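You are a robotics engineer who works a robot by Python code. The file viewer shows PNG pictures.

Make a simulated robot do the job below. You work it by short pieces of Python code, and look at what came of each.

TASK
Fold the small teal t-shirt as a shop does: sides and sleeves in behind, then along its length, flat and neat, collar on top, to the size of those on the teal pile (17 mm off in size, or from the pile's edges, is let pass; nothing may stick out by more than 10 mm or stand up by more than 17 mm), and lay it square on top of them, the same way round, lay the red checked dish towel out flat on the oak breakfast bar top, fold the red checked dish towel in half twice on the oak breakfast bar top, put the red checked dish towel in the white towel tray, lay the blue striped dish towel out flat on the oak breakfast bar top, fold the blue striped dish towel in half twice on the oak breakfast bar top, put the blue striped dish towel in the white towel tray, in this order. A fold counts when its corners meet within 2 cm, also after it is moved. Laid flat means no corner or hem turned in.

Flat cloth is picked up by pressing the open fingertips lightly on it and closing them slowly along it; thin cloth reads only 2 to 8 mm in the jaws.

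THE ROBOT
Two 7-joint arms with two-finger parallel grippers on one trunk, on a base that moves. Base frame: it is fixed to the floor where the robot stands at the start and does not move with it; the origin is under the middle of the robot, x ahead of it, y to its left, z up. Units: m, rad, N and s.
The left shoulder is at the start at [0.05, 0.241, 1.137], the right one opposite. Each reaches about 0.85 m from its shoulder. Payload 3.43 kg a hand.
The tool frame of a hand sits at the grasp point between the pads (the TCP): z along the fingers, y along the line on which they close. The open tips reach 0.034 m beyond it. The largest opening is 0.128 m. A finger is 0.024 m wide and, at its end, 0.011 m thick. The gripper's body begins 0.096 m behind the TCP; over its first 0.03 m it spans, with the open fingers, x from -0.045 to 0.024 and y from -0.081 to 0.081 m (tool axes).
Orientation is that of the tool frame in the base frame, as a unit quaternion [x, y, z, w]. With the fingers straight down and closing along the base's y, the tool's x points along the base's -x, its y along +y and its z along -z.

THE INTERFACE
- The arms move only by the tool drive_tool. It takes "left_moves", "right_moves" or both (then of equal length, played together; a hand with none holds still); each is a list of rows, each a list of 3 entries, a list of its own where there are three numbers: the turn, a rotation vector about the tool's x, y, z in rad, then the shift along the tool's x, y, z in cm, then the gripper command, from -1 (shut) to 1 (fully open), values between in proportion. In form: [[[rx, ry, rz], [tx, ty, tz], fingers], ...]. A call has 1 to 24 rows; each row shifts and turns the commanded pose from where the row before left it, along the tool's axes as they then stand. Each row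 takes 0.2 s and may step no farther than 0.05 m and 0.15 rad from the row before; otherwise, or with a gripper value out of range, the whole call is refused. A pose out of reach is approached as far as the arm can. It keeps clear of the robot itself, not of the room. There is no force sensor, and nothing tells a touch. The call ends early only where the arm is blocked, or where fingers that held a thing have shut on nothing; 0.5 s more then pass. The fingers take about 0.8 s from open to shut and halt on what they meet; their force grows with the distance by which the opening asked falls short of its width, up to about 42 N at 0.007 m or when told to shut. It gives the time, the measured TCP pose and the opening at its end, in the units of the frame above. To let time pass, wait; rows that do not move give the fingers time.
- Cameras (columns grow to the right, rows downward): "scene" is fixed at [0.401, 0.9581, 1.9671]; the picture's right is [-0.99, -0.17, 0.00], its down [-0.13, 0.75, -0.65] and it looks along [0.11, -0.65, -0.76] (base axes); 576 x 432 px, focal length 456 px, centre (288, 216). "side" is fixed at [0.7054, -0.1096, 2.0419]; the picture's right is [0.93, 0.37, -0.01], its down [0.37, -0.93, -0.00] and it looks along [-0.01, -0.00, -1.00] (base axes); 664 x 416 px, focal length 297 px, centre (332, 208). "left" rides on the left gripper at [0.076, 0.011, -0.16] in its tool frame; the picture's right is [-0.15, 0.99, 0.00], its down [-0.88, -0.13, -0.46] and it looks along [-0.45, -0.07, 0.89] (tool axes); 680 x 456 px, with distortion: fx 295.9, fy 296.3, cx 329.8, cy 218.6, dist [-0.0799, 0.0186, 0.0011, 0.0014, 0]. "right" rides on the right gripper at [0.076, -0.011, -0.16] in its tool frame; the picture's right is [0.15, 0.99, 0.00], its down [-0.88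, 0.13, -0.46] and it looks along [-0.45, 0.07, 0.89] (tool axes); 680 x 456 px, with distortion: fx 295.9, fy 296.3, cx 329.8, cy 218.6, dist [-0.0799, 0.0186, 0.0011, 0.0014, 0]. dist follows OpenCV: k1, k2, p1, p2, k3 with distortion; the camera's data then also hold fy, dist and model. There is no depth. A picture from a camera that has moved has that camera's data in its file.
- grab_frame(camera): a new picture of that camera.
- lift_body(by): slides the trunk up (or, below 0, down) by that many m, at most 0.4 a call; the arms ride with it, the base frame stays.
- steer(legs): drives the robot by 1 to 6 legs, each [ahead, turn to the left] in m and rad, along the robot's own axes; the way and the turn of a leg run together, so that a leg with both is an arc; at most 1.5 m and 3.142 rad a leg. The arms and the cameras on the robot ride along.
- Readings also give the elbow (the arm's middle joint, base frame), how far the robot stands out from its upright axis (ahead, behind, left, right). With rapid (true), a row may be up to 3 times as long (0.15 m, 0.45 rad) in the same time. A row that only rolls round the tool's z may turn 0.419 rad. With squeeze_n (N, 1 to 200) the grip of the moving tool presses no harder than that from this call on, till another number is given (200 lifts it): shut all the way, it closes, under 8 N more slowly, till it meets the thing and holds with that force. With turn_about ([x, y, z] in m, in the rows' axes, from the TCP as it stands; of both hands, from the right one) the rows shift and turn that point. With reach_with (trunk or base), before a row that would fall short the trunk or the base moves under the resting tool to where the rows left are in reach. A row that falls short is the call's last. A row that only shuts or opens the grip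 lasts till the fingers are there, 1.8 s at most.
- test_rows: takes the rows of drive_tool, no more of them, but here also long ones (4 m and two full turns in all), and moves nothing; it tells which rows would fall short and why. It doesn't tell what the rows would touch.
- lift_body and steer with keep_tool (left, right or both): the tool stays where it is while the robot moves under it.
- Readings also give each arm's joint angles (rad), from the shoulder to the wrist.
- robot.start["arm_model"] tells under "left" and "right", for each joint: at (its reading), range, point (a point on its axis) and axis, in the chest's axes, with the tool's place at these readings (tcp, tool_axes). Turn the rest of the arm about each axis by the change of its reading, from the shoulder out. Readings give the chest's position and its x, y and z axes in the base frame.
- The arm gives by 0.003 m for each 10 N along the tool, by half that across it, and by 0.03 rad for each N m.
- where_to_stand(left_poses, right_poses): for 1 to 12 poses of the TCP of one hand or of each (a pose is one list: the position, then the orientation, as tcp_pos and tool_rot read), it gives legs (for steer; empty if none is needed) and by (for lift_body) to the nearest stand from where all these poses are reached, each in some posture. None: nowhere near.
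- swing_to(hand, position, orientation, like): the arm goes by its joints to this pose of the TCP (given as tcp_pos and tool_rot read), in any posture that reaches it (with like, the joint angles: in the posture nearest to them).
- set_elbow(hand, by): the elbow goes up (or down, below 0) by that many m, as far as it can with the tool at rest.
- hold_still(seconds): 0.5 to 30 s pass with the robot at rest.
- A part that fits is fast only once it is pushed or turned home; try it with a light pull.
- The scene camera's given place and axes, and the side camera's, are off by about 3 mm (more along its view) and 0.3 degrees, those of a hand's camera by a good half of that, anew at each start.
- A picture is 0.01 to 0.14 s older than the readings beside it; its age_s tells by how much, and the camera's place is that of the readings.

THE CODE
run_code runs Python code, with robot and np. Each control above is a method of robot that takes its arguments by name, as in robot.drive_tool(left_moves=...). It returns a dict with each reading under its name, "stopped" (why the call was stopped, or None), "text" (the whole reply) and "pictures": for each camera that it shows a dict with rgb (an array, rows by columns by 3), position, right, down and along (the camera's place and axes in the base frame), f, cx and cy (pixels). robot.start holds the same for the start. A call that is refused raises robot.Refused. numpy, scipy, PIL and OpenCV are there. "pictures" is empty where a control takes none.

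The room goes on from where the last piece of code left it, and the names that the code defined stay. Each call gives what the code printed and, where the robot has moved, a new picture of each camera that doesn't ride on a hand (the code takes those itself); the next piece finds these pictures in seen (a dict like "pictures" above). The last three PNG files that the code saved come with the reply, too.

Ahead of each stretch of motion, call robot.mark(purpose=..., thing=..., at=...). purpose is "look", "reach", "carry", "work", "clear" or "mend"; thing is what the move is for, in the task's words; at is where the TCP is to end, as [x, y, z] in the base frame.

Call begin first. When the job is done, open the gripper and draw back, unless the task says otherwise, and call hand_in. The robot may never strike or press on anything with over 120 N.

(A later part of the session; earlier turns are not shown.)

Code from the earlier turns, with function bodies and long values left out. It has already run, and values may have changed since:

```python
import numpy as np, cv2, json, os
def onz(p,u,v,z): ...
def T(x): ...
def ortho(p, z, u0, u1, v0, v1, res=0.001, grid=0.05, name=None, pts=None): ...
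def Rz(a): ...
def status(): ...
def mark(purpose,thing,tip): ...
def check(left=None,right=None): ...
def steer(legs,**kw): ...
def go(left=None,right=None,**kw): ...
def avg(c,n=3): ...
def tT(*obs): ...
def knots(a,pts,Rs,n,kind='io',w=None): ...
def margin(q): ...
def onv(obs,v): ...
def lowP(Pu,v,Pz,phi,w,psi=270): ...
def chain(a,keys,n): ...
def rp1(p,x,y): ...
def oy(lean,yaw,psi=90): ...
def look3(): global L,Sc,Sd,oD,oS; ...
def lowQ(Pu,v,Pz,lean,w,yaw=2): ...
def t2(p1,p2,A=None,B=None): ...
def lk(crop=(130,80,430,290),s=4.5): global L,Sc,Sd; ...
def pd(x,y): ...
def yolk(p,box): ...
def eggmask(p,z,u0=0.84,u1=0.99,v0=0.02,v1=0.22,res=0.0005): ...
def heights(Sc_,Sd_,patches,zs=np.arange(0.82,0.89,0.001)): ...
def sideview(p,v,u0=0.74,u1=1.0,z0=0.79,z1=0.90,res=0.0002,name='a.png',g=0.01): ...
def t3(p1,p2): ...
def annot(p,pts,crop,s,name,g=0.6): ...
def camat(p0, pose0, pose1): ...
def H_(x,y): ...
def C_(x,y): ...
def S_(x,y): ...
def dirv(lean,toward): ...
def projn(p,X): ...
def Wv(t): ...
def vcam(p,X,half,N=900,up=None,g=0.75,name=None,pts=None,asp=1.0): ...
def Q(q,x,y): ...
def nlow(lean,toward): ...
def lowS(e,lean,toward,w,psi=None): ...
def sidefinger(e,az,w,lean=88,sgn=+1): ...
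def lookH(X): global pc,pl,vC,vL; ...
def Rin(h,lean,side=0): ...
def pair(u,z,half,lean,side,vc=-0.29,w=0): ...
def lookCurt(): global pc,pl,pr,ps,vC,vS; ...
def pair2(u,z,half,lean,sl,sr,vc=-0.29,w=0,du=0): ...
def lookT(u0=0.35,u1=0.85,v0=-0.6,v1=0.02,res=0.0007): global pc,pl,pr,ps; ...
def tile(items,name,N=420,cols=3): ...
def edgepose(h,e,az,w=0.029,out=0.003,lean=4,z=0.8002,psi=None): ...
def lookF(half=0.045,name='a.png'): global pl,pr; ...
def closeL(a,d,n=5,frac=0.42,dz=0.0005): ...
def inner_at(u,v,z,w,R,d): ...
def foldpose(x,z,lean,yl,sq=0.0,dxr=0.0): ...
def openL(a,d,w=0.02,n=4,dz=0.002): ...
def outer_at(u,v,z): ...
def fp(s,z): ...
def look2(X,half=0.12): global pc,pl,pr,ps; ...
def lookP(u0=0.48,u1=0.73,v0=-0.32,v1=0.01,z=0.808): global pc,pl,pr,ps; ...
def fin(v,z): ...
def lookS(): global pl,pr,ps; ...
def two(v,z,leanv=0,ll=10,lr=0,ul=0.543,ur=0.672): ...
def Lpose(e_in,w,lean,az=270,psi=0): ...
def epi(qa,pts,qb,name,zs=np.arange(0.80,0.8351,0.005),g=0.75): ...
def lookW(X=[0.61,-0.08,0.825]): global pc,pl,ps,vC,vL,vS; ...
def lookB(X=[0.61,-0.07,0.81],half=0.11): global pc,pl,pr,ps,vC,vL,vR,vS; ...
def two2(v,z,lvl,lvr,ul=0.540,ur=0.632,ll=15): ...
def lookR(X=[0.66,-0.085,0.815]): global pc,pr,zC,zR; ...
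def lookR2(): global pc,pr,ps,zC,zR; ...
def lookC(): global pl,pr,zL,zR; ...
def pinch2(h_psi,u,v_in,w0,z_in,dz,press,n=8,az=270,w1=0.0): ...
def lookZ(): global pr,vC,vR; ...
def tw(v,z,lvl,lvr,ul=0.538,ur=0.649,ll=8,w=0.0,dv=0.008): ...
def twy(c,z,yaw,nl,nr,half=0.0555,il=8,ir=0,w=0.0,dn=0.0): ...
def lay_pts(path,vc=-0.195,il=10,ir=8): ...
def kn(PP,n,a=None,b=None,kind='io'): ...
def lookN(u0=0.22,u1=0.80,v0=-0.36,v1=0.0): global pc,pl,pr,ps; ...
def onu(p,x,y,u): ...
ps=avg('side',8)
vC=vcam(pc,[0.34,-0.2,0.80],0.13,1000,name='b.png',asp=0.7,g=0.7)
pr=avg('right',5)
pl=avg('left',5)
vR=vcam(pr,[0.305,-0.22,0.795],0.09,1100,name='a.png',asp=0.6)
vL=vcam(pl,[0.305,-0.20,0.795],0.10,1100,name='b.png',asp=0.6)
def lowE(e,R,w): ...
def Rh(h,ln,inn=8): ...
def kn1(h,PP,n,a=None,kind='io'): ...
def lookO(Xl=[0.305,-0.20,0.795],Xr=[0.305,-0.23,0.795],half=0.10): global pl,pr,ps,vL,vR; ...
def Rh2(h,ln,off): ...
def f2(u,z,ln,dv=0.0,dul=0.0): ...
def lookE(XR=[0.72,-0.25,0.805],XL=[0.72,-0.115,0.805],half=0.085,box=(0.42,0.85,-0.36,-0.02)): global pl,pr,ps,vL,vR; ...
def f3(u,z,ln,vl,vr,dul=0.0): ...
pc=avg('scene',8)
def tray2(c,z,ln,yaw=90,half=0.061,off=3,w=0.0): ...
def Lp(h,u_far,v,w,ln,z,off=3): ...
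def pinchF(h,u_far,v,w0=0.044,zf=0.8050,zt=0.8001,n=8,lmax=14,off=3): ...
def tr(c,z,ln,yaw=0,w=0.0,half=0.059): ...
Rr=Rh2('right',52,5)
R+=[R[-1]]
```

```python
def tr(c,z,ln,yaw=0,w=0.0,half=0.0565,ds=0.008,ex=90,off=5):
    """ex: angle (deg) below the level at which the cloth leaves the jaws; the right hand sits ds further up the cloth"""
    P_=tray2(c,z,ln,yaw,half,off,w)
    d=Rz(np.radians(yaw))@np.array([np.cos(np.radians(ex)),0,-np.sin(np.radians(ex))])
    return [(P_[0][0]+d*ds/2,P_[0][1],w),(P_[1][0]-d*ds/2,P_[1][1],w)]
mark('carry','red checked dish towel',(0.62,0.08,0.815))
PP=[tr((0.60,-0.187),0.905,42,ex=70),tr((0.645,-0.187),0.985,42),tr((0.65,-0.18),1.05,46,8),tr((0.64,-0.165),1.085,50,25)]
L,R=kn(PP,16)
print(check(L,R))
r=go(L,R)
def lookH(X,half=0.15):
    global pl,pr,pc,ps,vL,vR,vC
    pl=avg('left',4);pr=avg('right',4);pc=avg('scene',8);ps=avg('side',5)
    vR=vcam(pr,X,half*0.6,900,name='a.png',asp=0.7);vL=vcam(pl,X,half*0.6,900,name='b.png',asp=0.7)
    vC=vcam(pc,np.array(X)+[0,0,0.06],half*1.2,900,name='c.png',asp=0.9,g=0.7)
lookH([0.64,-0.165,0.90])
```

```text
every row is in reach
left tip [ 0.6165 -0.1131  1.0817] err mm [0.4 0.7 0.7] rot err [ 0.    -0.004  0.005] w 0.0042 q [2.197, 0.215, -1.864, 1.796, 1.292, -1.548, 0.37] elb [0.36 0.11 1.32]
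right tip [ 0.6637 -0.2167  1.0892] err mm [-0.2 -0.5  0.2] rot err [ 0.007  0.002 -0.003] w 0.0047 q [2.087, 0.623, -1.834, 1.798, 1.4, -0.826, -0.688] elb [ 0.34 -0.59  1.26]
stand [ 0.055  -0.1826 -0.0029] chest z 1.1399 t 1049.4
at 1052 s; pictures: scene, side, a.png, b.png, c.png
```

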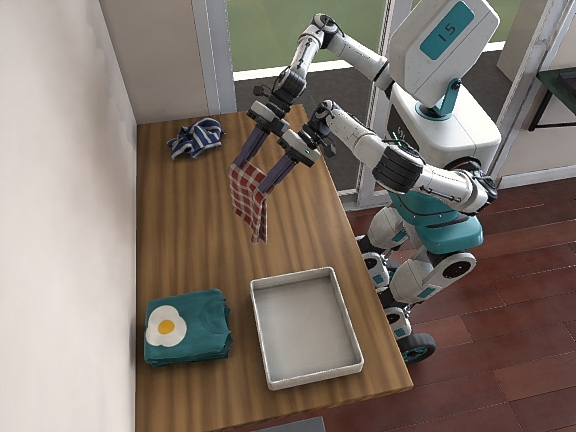

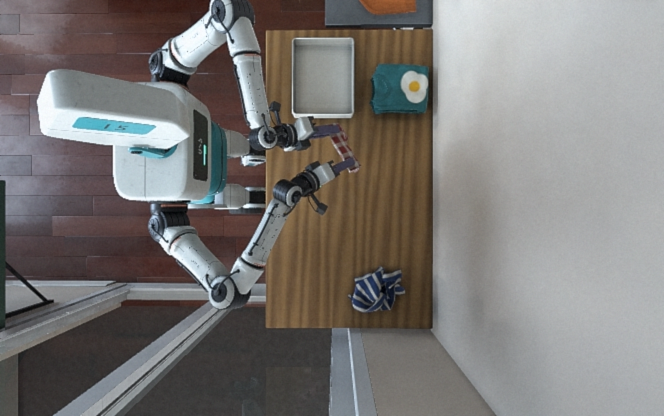

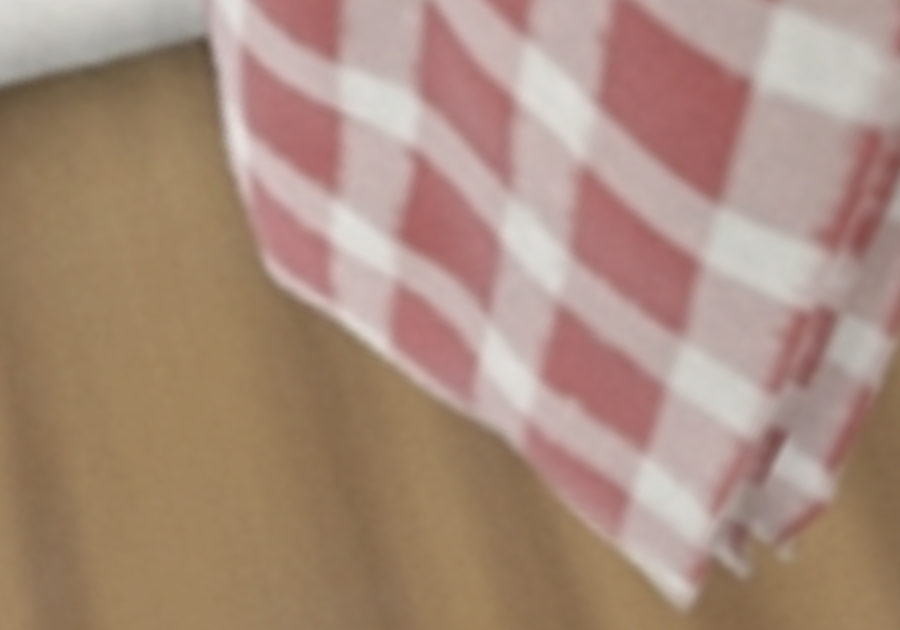

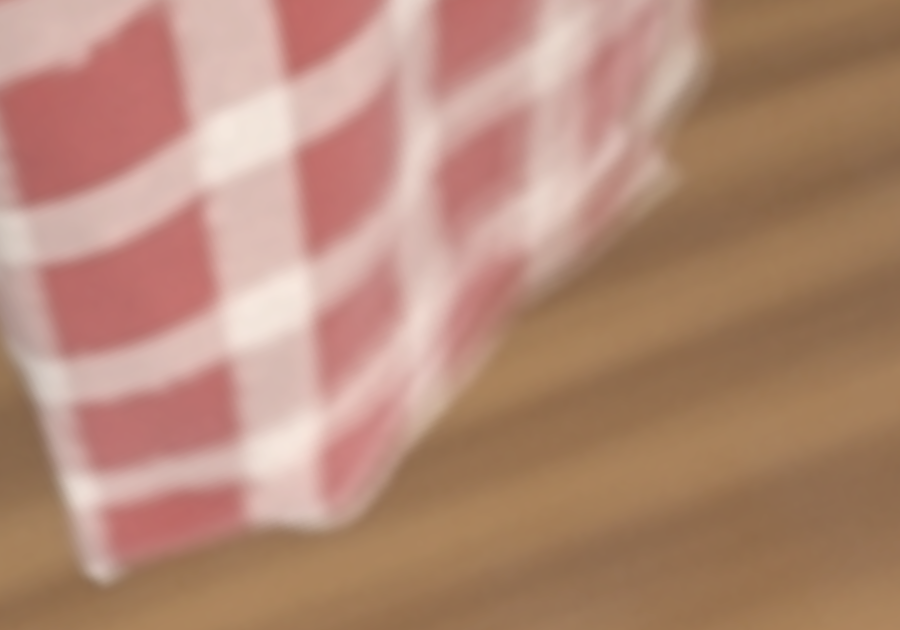

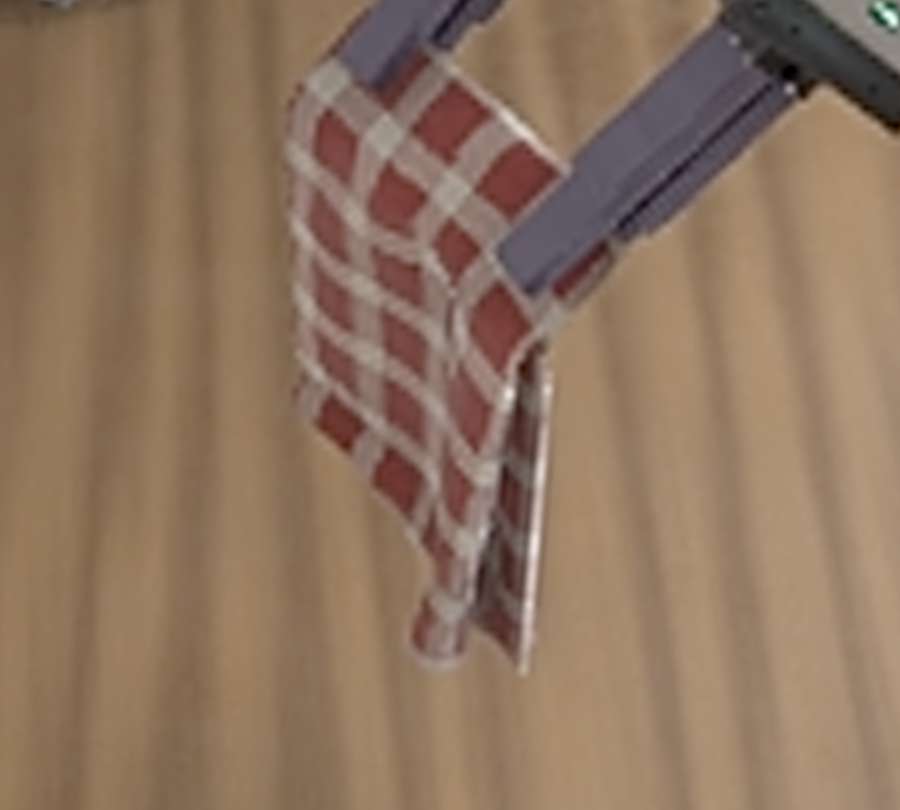

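```python
r=steer([[0.01,0.65]]);status()
PP=[tr((0.545,0.255),1.078,54,80),tr((0.561,0.295),1.035,55,90)]
L,R=kn(PP,9)
print(check(L,R))
r=go(L,R)
lookH([0.56,0.29,0.84],0.17)
```

```text
left tip [0.4717 0.2148 1.0812] err mm [0. 0. 0.] rot err [0. 0. 0.] w 0.0042 q [2.196, 0.215, -1.862, 1.798, 1.29, -1.548, 0.37] elb [0.13 0.24 1.32]
right tip [0.5714 0.1609 1.0894] err mm [0. 0. 0.] rot err [0. 0. 0.] w 0.0047 q [2.087, 0.621, -1.833, 1.798, 1.398, -0.827, -0.686] elb [ 0.53 -0.33  1.26]
stand [ 0.0661 -0.1725  0.6441] chest z 1.1399 t 1054.9
every row is in reach
left tip [0.5043 0.2948 1.0309] err mm [-0.2 -0.2 -0.1] rot err [-0.003  0.002 -0.002] w 0.0042 q [1.99, -0.068, -2.044, 1.215, 1.272, -1.681, 0.485] elb [0.21 0.19 1.26]
right tip [0.6176 0.2953 1.0388] err mm [ 0.1  0.3 -0.2] rot err [-0.     0.004 -0.001] w 0.0047 q [1.613, 0.25, -1.443, 0.852, 1.99, -0.843, -2.094] elb [ 0.53 -0.2   1.16]
stand [ 0.0661 -0.1725  0.6441] chest z 1.14 t 1058.2
at 1059 s; pictures: scene, side, a.png, b.png, c.png
```

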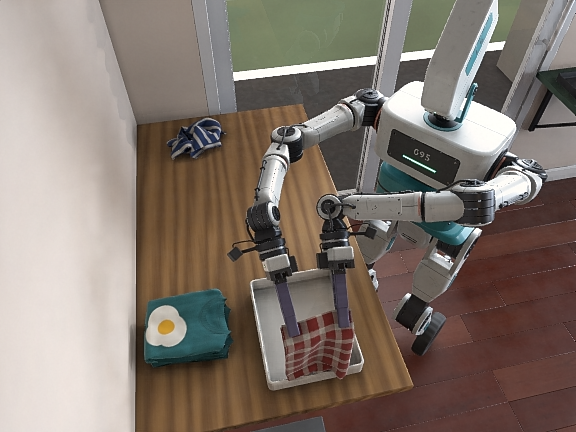

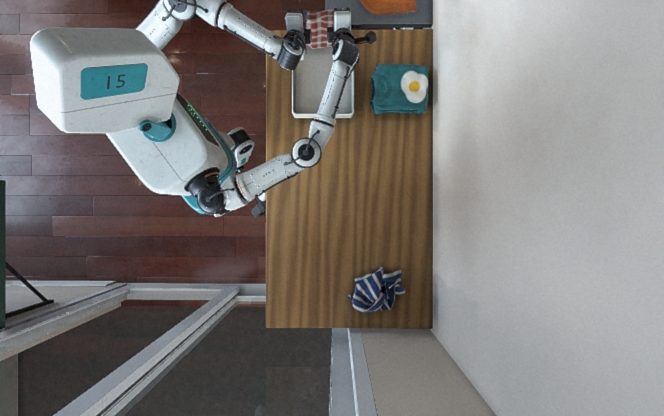

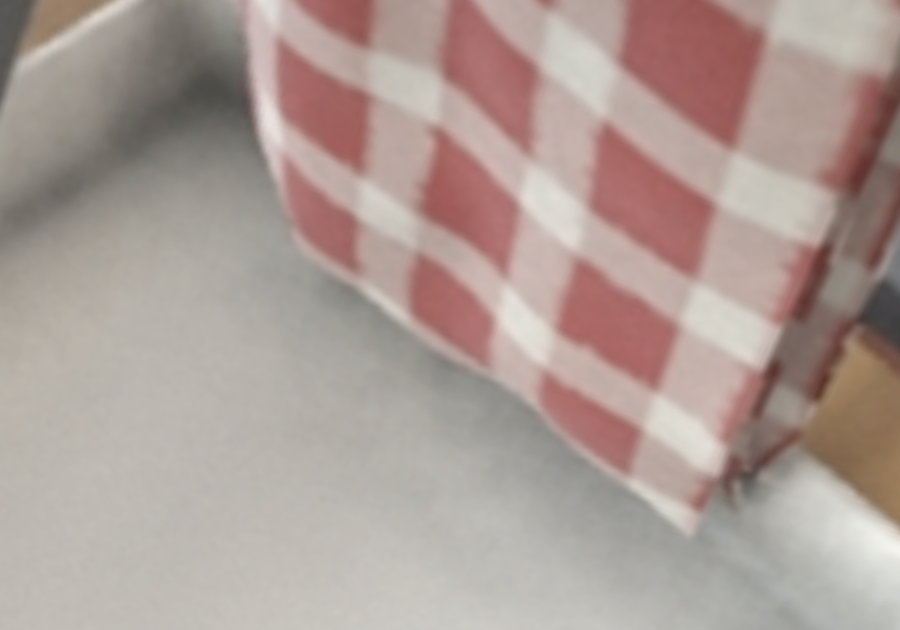

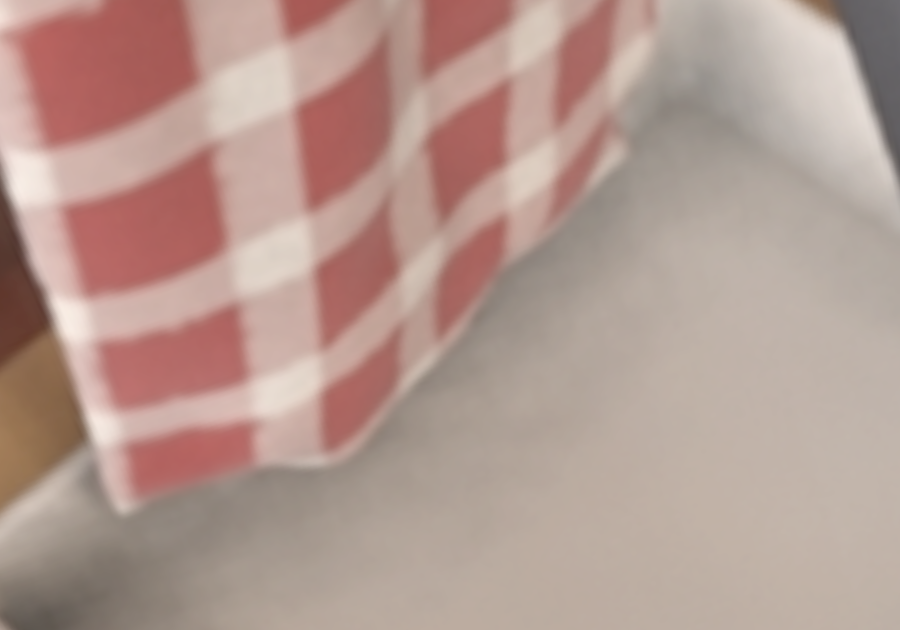

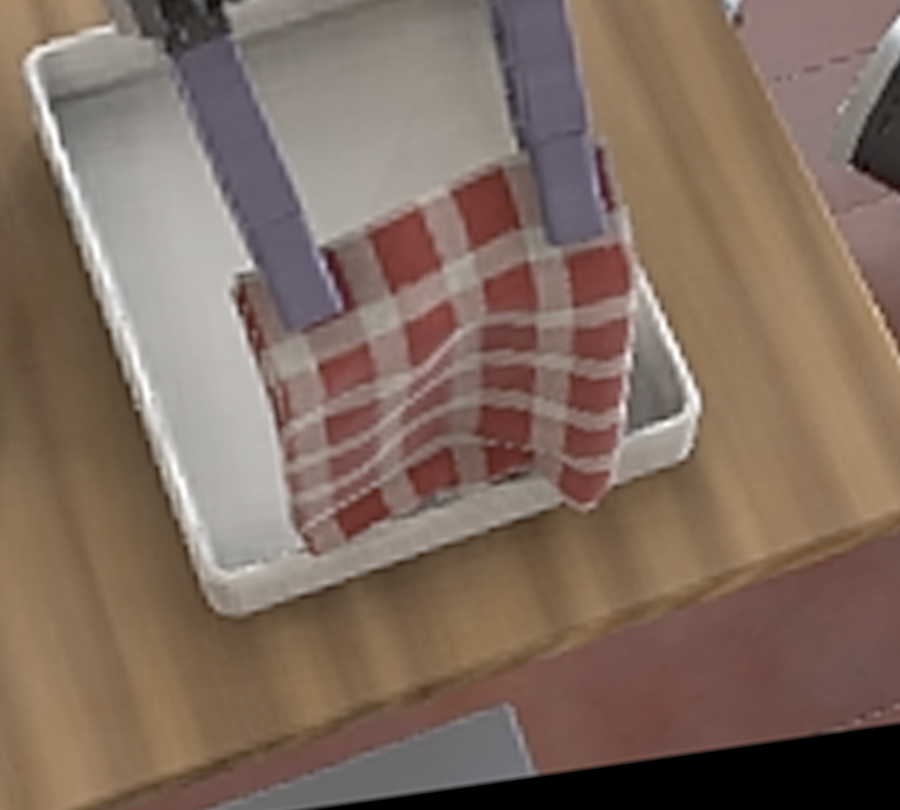

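```python
PP=[tr((0.561,0.275),1.055,55,90),tr((0.561,0.277),1.035,55,90),tr((0.561,0.282),1.012,55,90),tr((0.561,0.266),0.99,54,90),tr((0.561,0.238),0.965,52,90,ex=80)]
L,R=kn(PP,12)
print(check(L,R))
r=go(L,R)
lookH([0.56,0.27,0.82],0.17)
```

```text
every row is in reach
left tip [0.5044 0.2382 0.9606] err mm [-0.1 -0.5 -0.5] rot err [-0.003  0.002  0.002] w 0.0042 q [1.874, -0.162, -2.039, 1.223, 1.272, -1.693, 0.635] elb [0.23 0.17 1.22]
right tip [0.6177 0.2379 0.9689] err mm [ 0.2  0.6 -0. ] rot err [ 0.006  0.004 -0.004] w 0.0047 q [1.534, 0.461, -1.525, 1.148, 1.943, -0.74, -2.028] elb [ 0.55 -0.26  1.13]
stand [ 0.0661 -0.1725  0.6461] chest z 1.1398 t 1062.1
at 1064 s; pictures: scene, side, a.png, b.png, c.png
```

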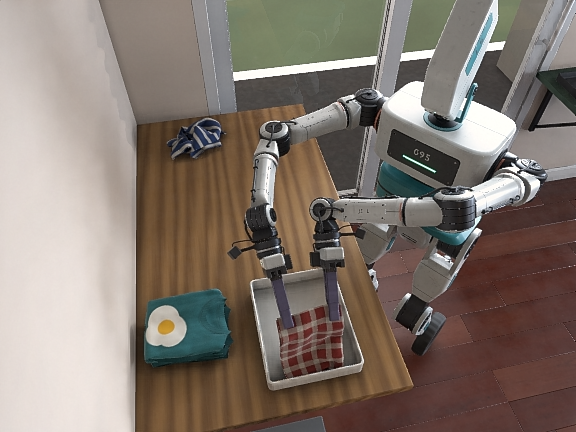

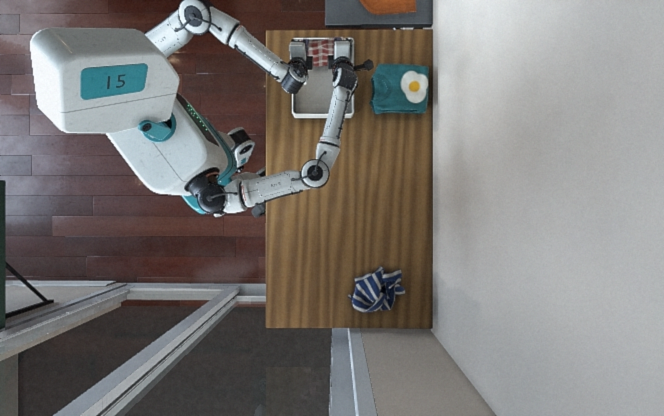

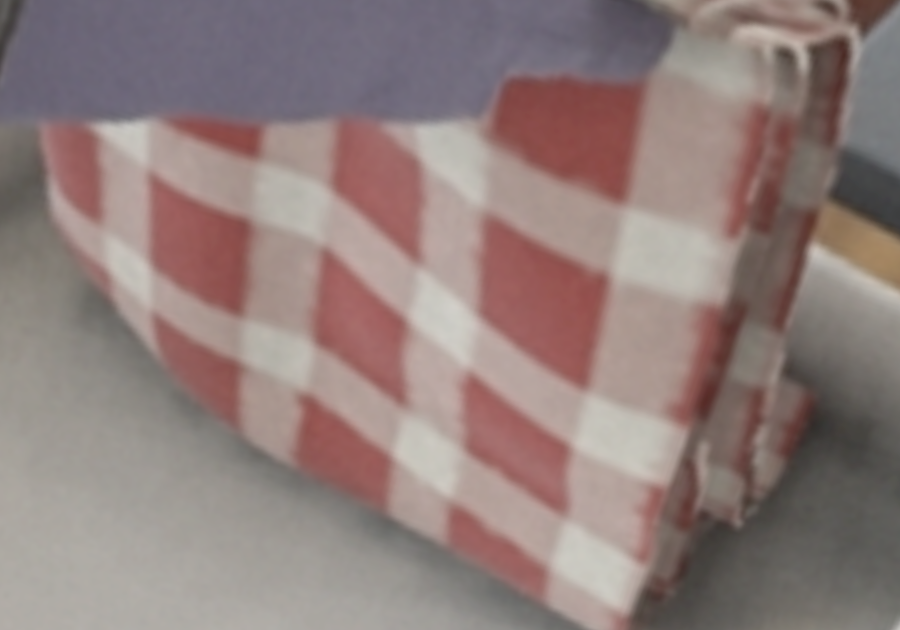

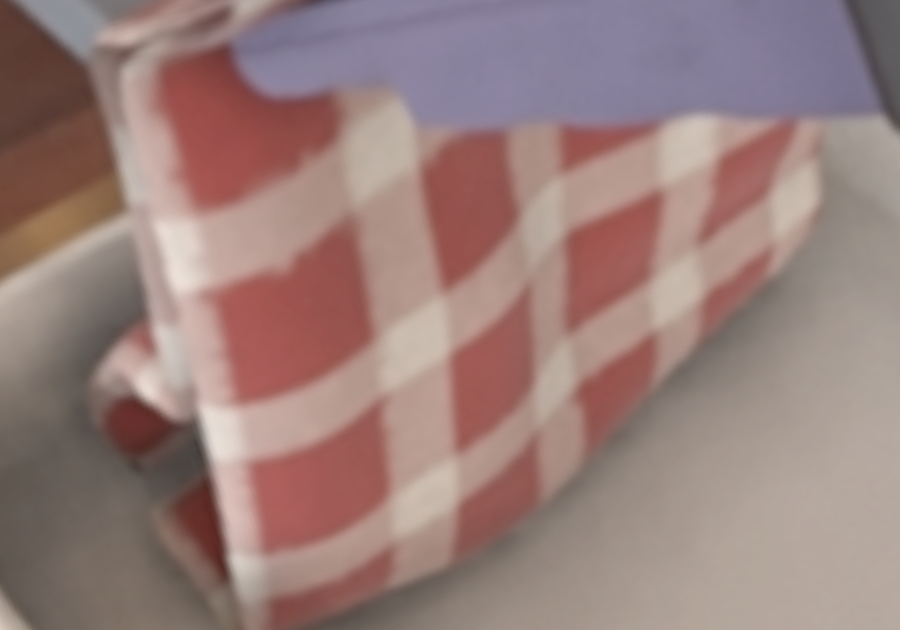

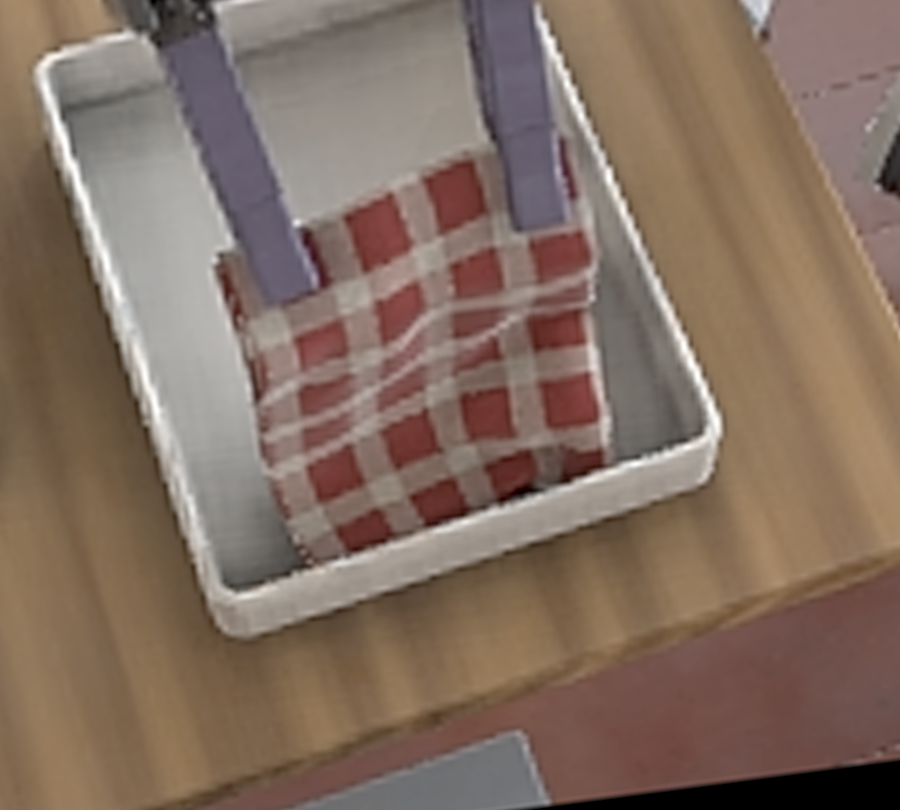

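```python
for n_,q_,x,y in (('low crease',vL,157,515),('top crease',vL,135,462),('top crease b',vL,95,400),('R a',vR,655,597),('R b',vR,705,520),('R b2',vR,742,525),('R c',vR,815,400),('R d',vR,790,380)):
    print(n_,T(onz(q_,x,y,0.808)).round(3),T(onz(q_,x,y,0.82)).round(3))
for x,y in ((40,68),(228,598),(718,420)): print('rim',T(onz(vC,x,y,0.855)).round(3))
vR2=vcam(pr,[0.635,0.27,0.81],0.06,900,name='a.png',asp=0.8);vL2=vcam(pl,[0.485,0.27,0.81],0.06,900,name='b.png',asp=0.8)
ortho(ps,0.808,0.40,0.72,0.0,0.38,res=0.0005,name='c.png');
```

```text
low crease [0.483 0.276 0.808] [0.48  0.269 0.82 ]
top crease [0.487 0.291 0.808] [0.484 0.283 0.82 ]
top crease b [0.489 0.311 0.808] [0.486 0.302 0.82 ]
R a [0.635 0.248 0.808] [0.638 0.242 0.82 ]
R b [0.632 0.27  0.808] [0.635 0.263 0.82 ]
R b2 [0.639 0.274 0.808] [0.642 0.267 0.82 ]
R c [0.632 0.313 0.808] [0.636 0.304 0.82 ]
R d [0.625 0.314 0.808] [0.628 0.305 0.82 ]
rim [0.684 0.019 0.855]
rim [0.682 0.315 0.855]
rim [0.442 0.309 0.855]
at 1064 s; pictures: a.png, b.png, c.png
```

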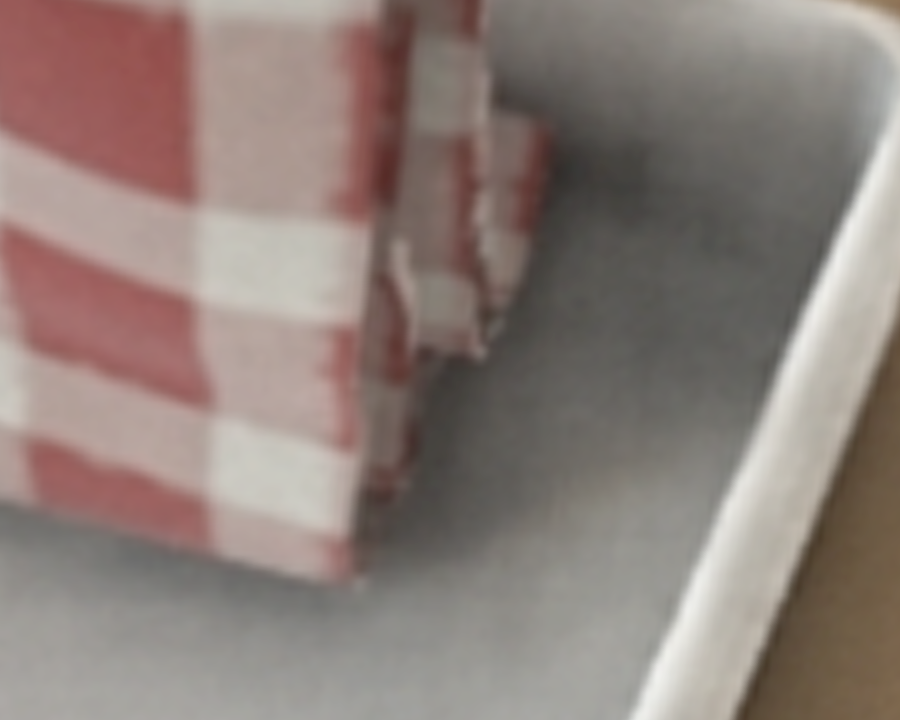

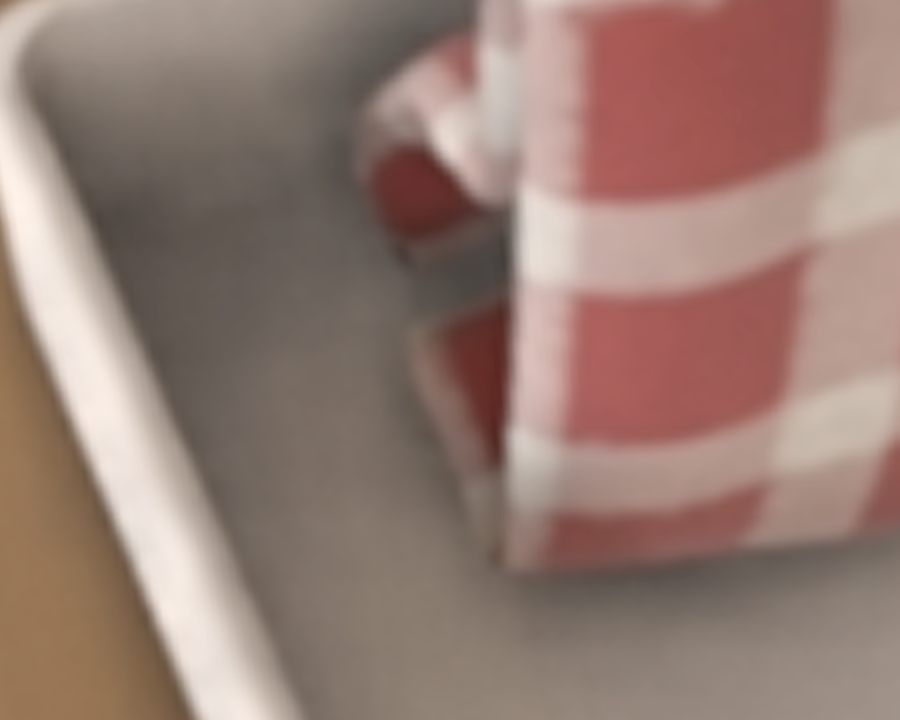

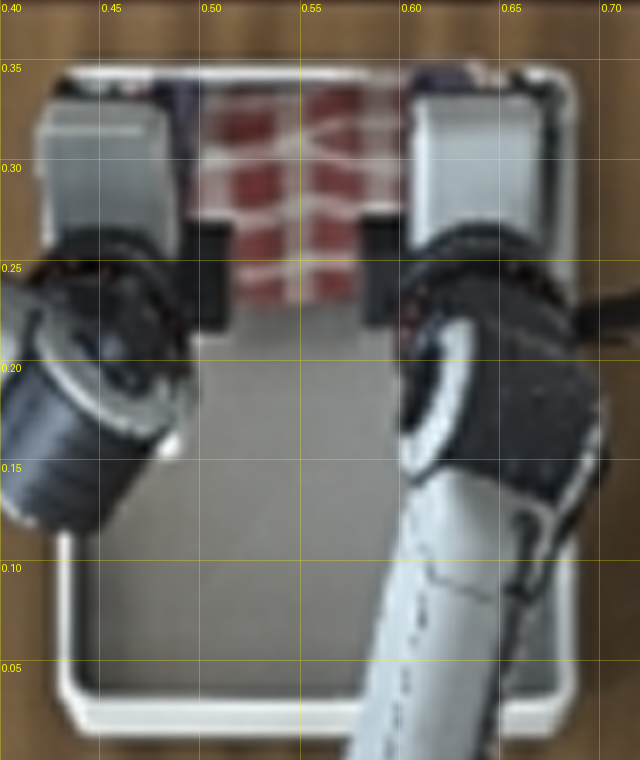

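```python
PP=[tr((0.561,0.168),0.908,44,90,ex=70),tr((0.561,0.110),0.857,32,90,ex=55),tr((0.561,0.073),0.821,18,90,ex=15)]
L,R=kn(PP,13)
print(check(L,R))
r=go(L,R)
def lookTr():
    global pl,pr,pc,ps,vL,vR,vC
    pl=avg('left',4);pr=avg('right',4);pc=avg('scene',8);ps=avg('side',6)
    vR=vcam(pr,[0.62,0.19,0.81],0.12,1000,name='a.png',asp=0.7);vL=vcam(pl,[0.50,0.19,0.81],0.12,1000,name='b.png',asp=0.7)
    ortho(ps,0.812,0.40,0.72,0.0,0.38,res=0.0005,name='c.png')
lookTr()
```

```text
every row is in reach
left tip [0.5046 0.0771 0.8204] err mm [0.1 0.2 0.4] rot err [-0.002 -0.003 -0.001] w 0.0044 q [1.616, -0.182, -1.848, 1.192, 1.424, -1.464, 0.744] elb [0.25 0.17 1.15]
right tip [0.6172 0.0706 0.8223] err mm [-0.3  1.4  0.2] rot err [ 0.006  0.001 -0.003] w 0.0046 q [1.593, 0.571, -1.815, 1.29, 1.829, -1.066, -1.861] elb [ 0.56 -0.3   1.14]
stand [ 0.0662 -0.1725  0.6441] chest z 1.1389 t 1067.8
at 1068 s; pictures: scene, side, a.png, b.png, c.png
```

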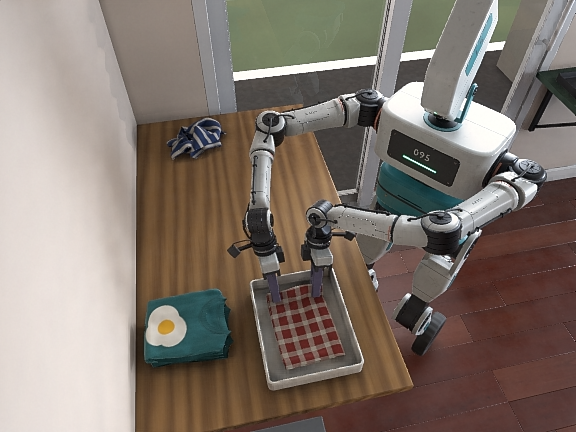

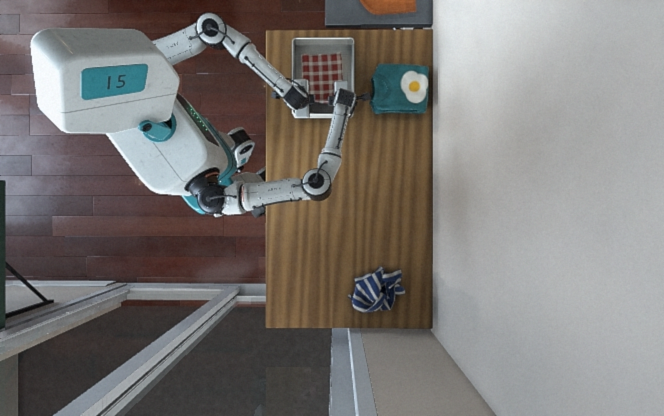

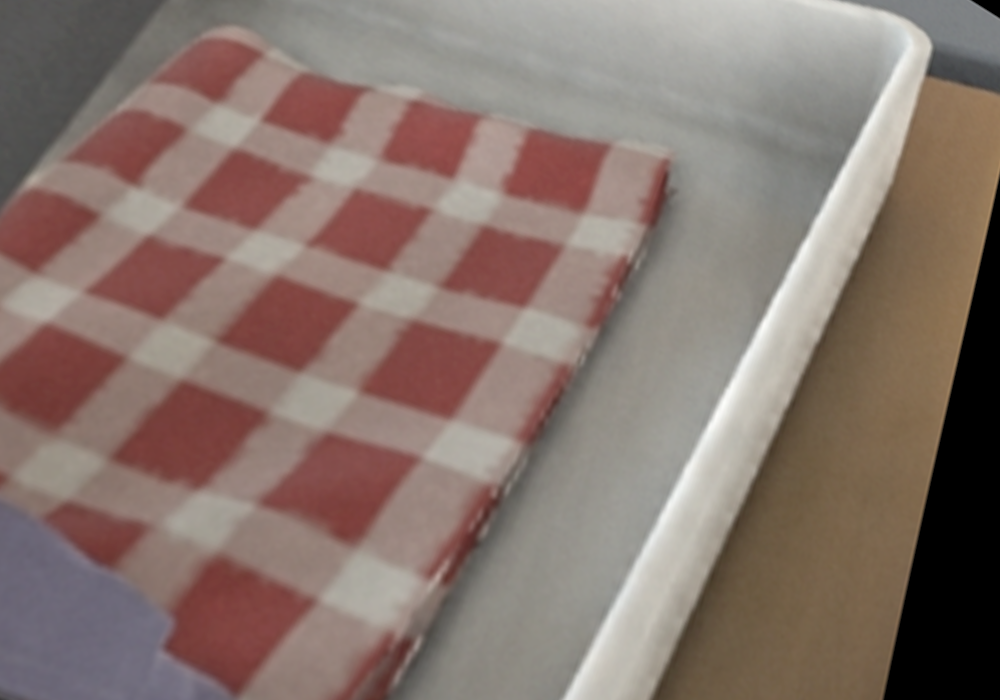

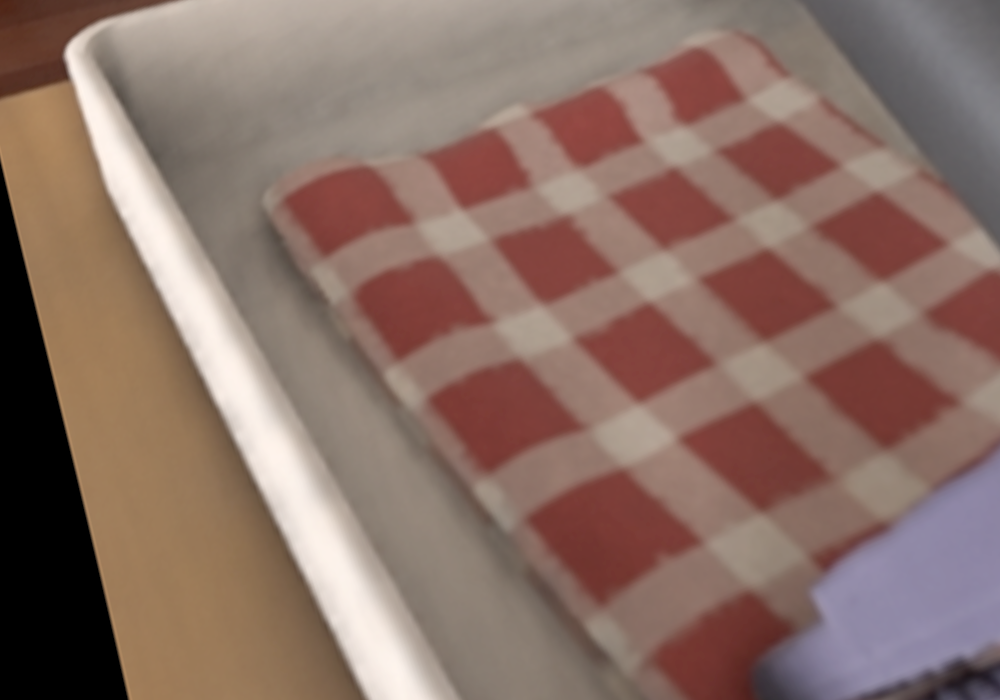

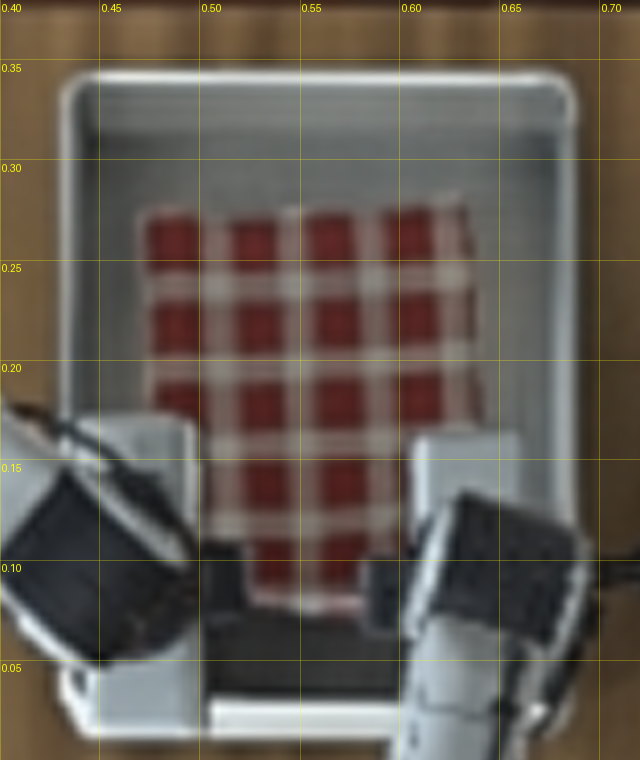

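```python
pr=avg('right',8);pl=avg('left',8);pc=avg('scene',16)
vR=vcam(pr,[0.635,0.235,0.81],0.045,900,name='a.png',asp=1.0,g=0.6);vL=vcam(pl,[0.48,0.24,0.81],0.045,900,name='b.png',asp=0.9,g=0.6)
vC=vcam(pc,[0.56,0.24,0.81],0.11,1000,name='c.png',asp=0.6,g=0.7)
```

```text
at 1068 s; pictures: a.png, b.png, c.png
```

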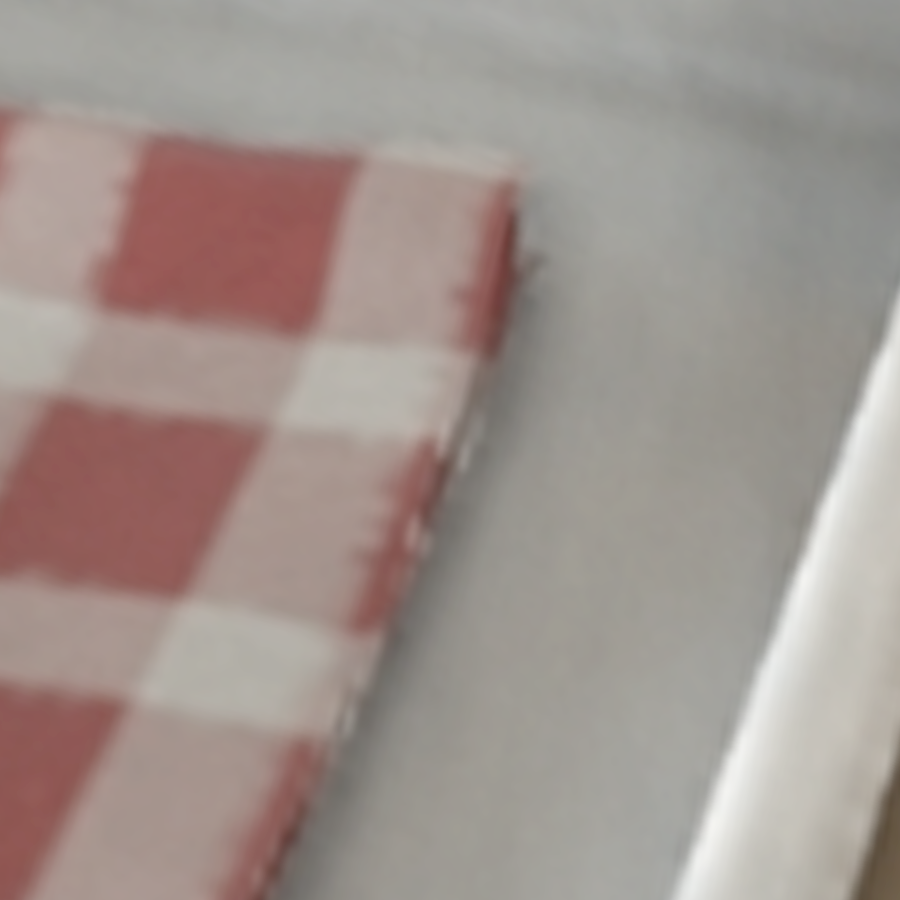

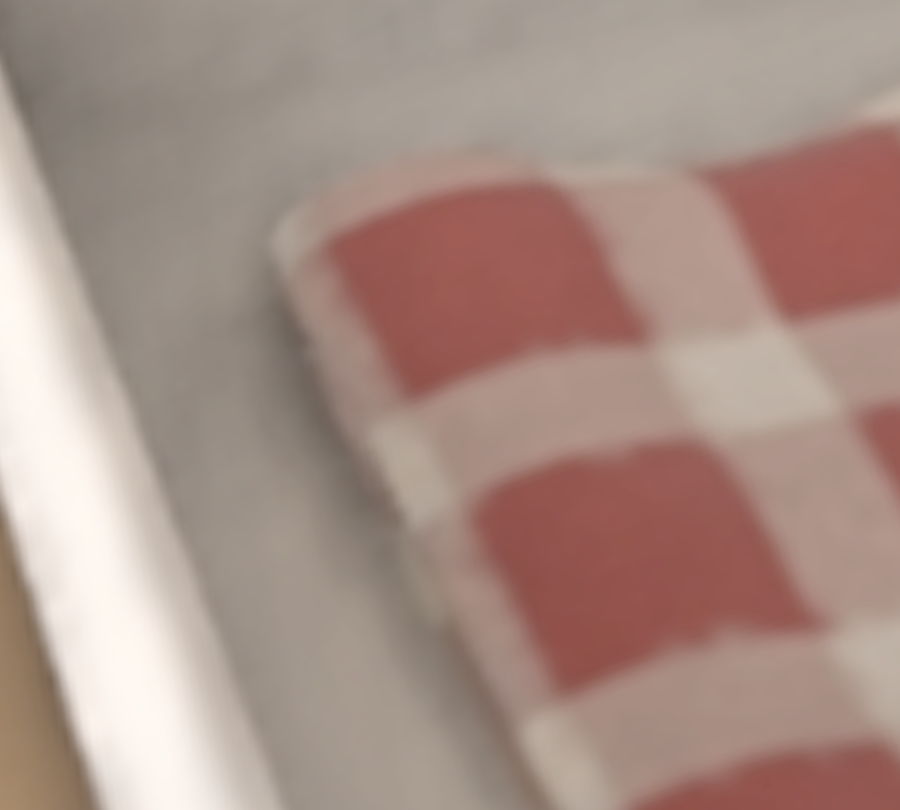

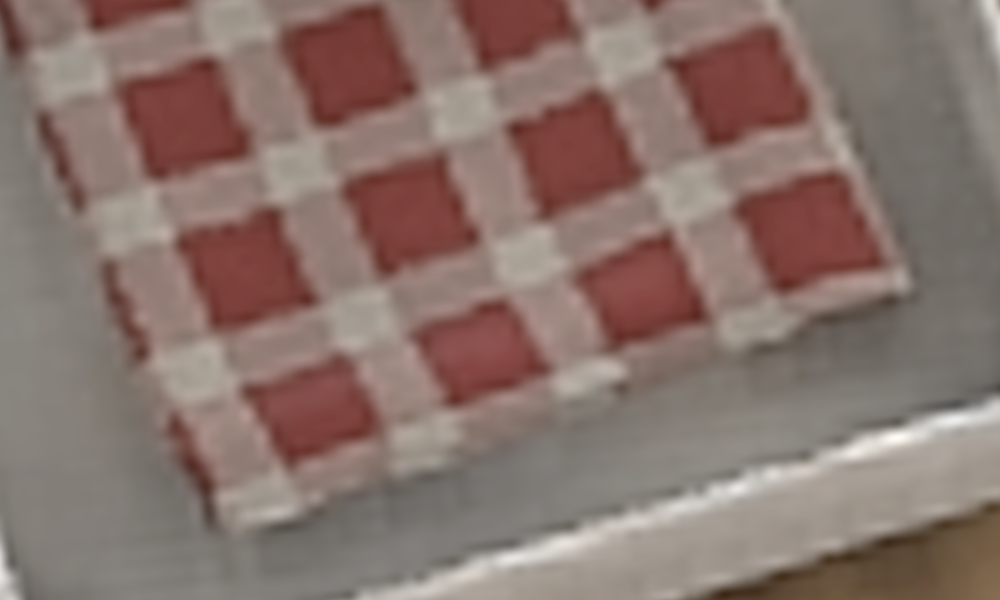

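```python
print('top corner',tT(Q(vR,518,160),Q(vC,225,530)))
print('top stripe',tT(Q(vR,385,390),Q(vC,195,372)))
print('top crease',tT(Q(vL,272,240),Q(vC,910,288)))
print('top stripe L',tT(Q(vL,750,385),Q(vC,690,190)))
for z in (0.804,0.806,0.808):
    print(z,'low corner',T(onz(vR,547,252,z)).round(4),'low stripe R',T(onz(vR,468,450,z)).round(4),'low stripe L',T(onz(vL,420,580,z)).round(4),'low crease corner',T(onz(vL,305,345,z)).round(4))
print('top stripe R edge',T(onz(vR,455,398,0.813)).round(4),'L edge',T(onz(vL,400,475,0.818)).round(4))
print('floor edge',tT(Q(vR2,590,160),Q(vR,560,80)))
```

```text
top corner (array([0.6318, 0.2749, 0.8175]), [0.0028, 0.0028])
top stripe (array([0.6284, 0.2366, 0.8145]), [0.0008, 0.0008])
top crease (array([0.4718, 0.2679, 0.8121]), [0.0024, 0.0024])
top stripe L (array([0.5102, 0.2301, 0.8125]), [0.0019, 0.0019])
0.804 low corner [0.6317 0.2775 0.804 ] low stripe R [0.6344 0.2423 0.804 ] low stripe L [0.4714 0.223  0.804 ] low crease corner [0.4706 0.2605 0.804 ]
0.806 low corner [0.6324 0.2749 0.806 ] low stripe R [0.6352 0.24   0.806 ] low stripe L [0.4708 0.221  0.806 ] low crease corner [0.47   0.2582 0.806 ]
0.808 low corner [0.6332 0.2723 0.808 ] low stripe R [0.6359 0.2378 0.808 ] low stripe L [0.4702 0.2191 0.808 ] low crease corner [0.4694 0.2558 0.808 ]
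top stripe R edge [0.634  0.2394 0.813 ] L edge [0.4696 0.2232 0.818 ]
floor edge (array([0.6307, 0.311 , 0.805 ]), [0.0078, 0.0078])
at 1068 s; pictures: none, as the robot has not moved
```

```python
mark('clear','red checked dish towel',(0.617,0.05,0.90))
L,R=kn([tr((0.561,0.0715),0.816,18,90,ex=5)],2)
out=[]
for ps_ in (L,R):
    a=ps_[-1];y=a[1][:,1]*np.sign(a[1][1,1]);zt=a[1][:,2]
    ps_+=[(a[0]+y*0.002+[0,0,0.002],a[1],0.012),(a[0]+y*0.004+[0,0,0.003],a[1],0.022)]
    b=ps_[-1]
    ps_+=knots(b,[b[0]-zt*0.02,b[0]-zt*0.045+[0,0.003,0],b[0]-zt*0.085+[0,0.008,0]],[b[1]]*3,7,w=[0.024]*3)
print(check(L,R))
r=go(L,R)
lookTr()
vC=vcam(pc,[0.56,0.15,0.81],0.15,1000,name='c.png',asp=0.8,g=0.7)
```

```text
every row is in reach
left tip [0.4971 0.0617 0.9009] err mm [0.1 0.6 0.5] rot err [-0.    -0.005 -0.001] w 0.0224 q [1.751, -0.173, -1.738, 1.253, 1.511, -1.592, 0.75] elb [0.24 0.17 1.19]
right tip [0.6242 0.0546 0.9021] err mm [-0.7  1.4  1. ] rot err [ 0.003 -0.002 -0.006] w 0.0239 q [1.724, 0.632, -1.765, 1.337, 1.881, -1.215, -1.852] elb [ 0.56 -0.32  1.18]
stand [ 0.0661 -0.1725  0.6461] chest z 1.1397 t 1070.5
at 1071 s; pictures: scene, side, a.png, b.png, c.png
```

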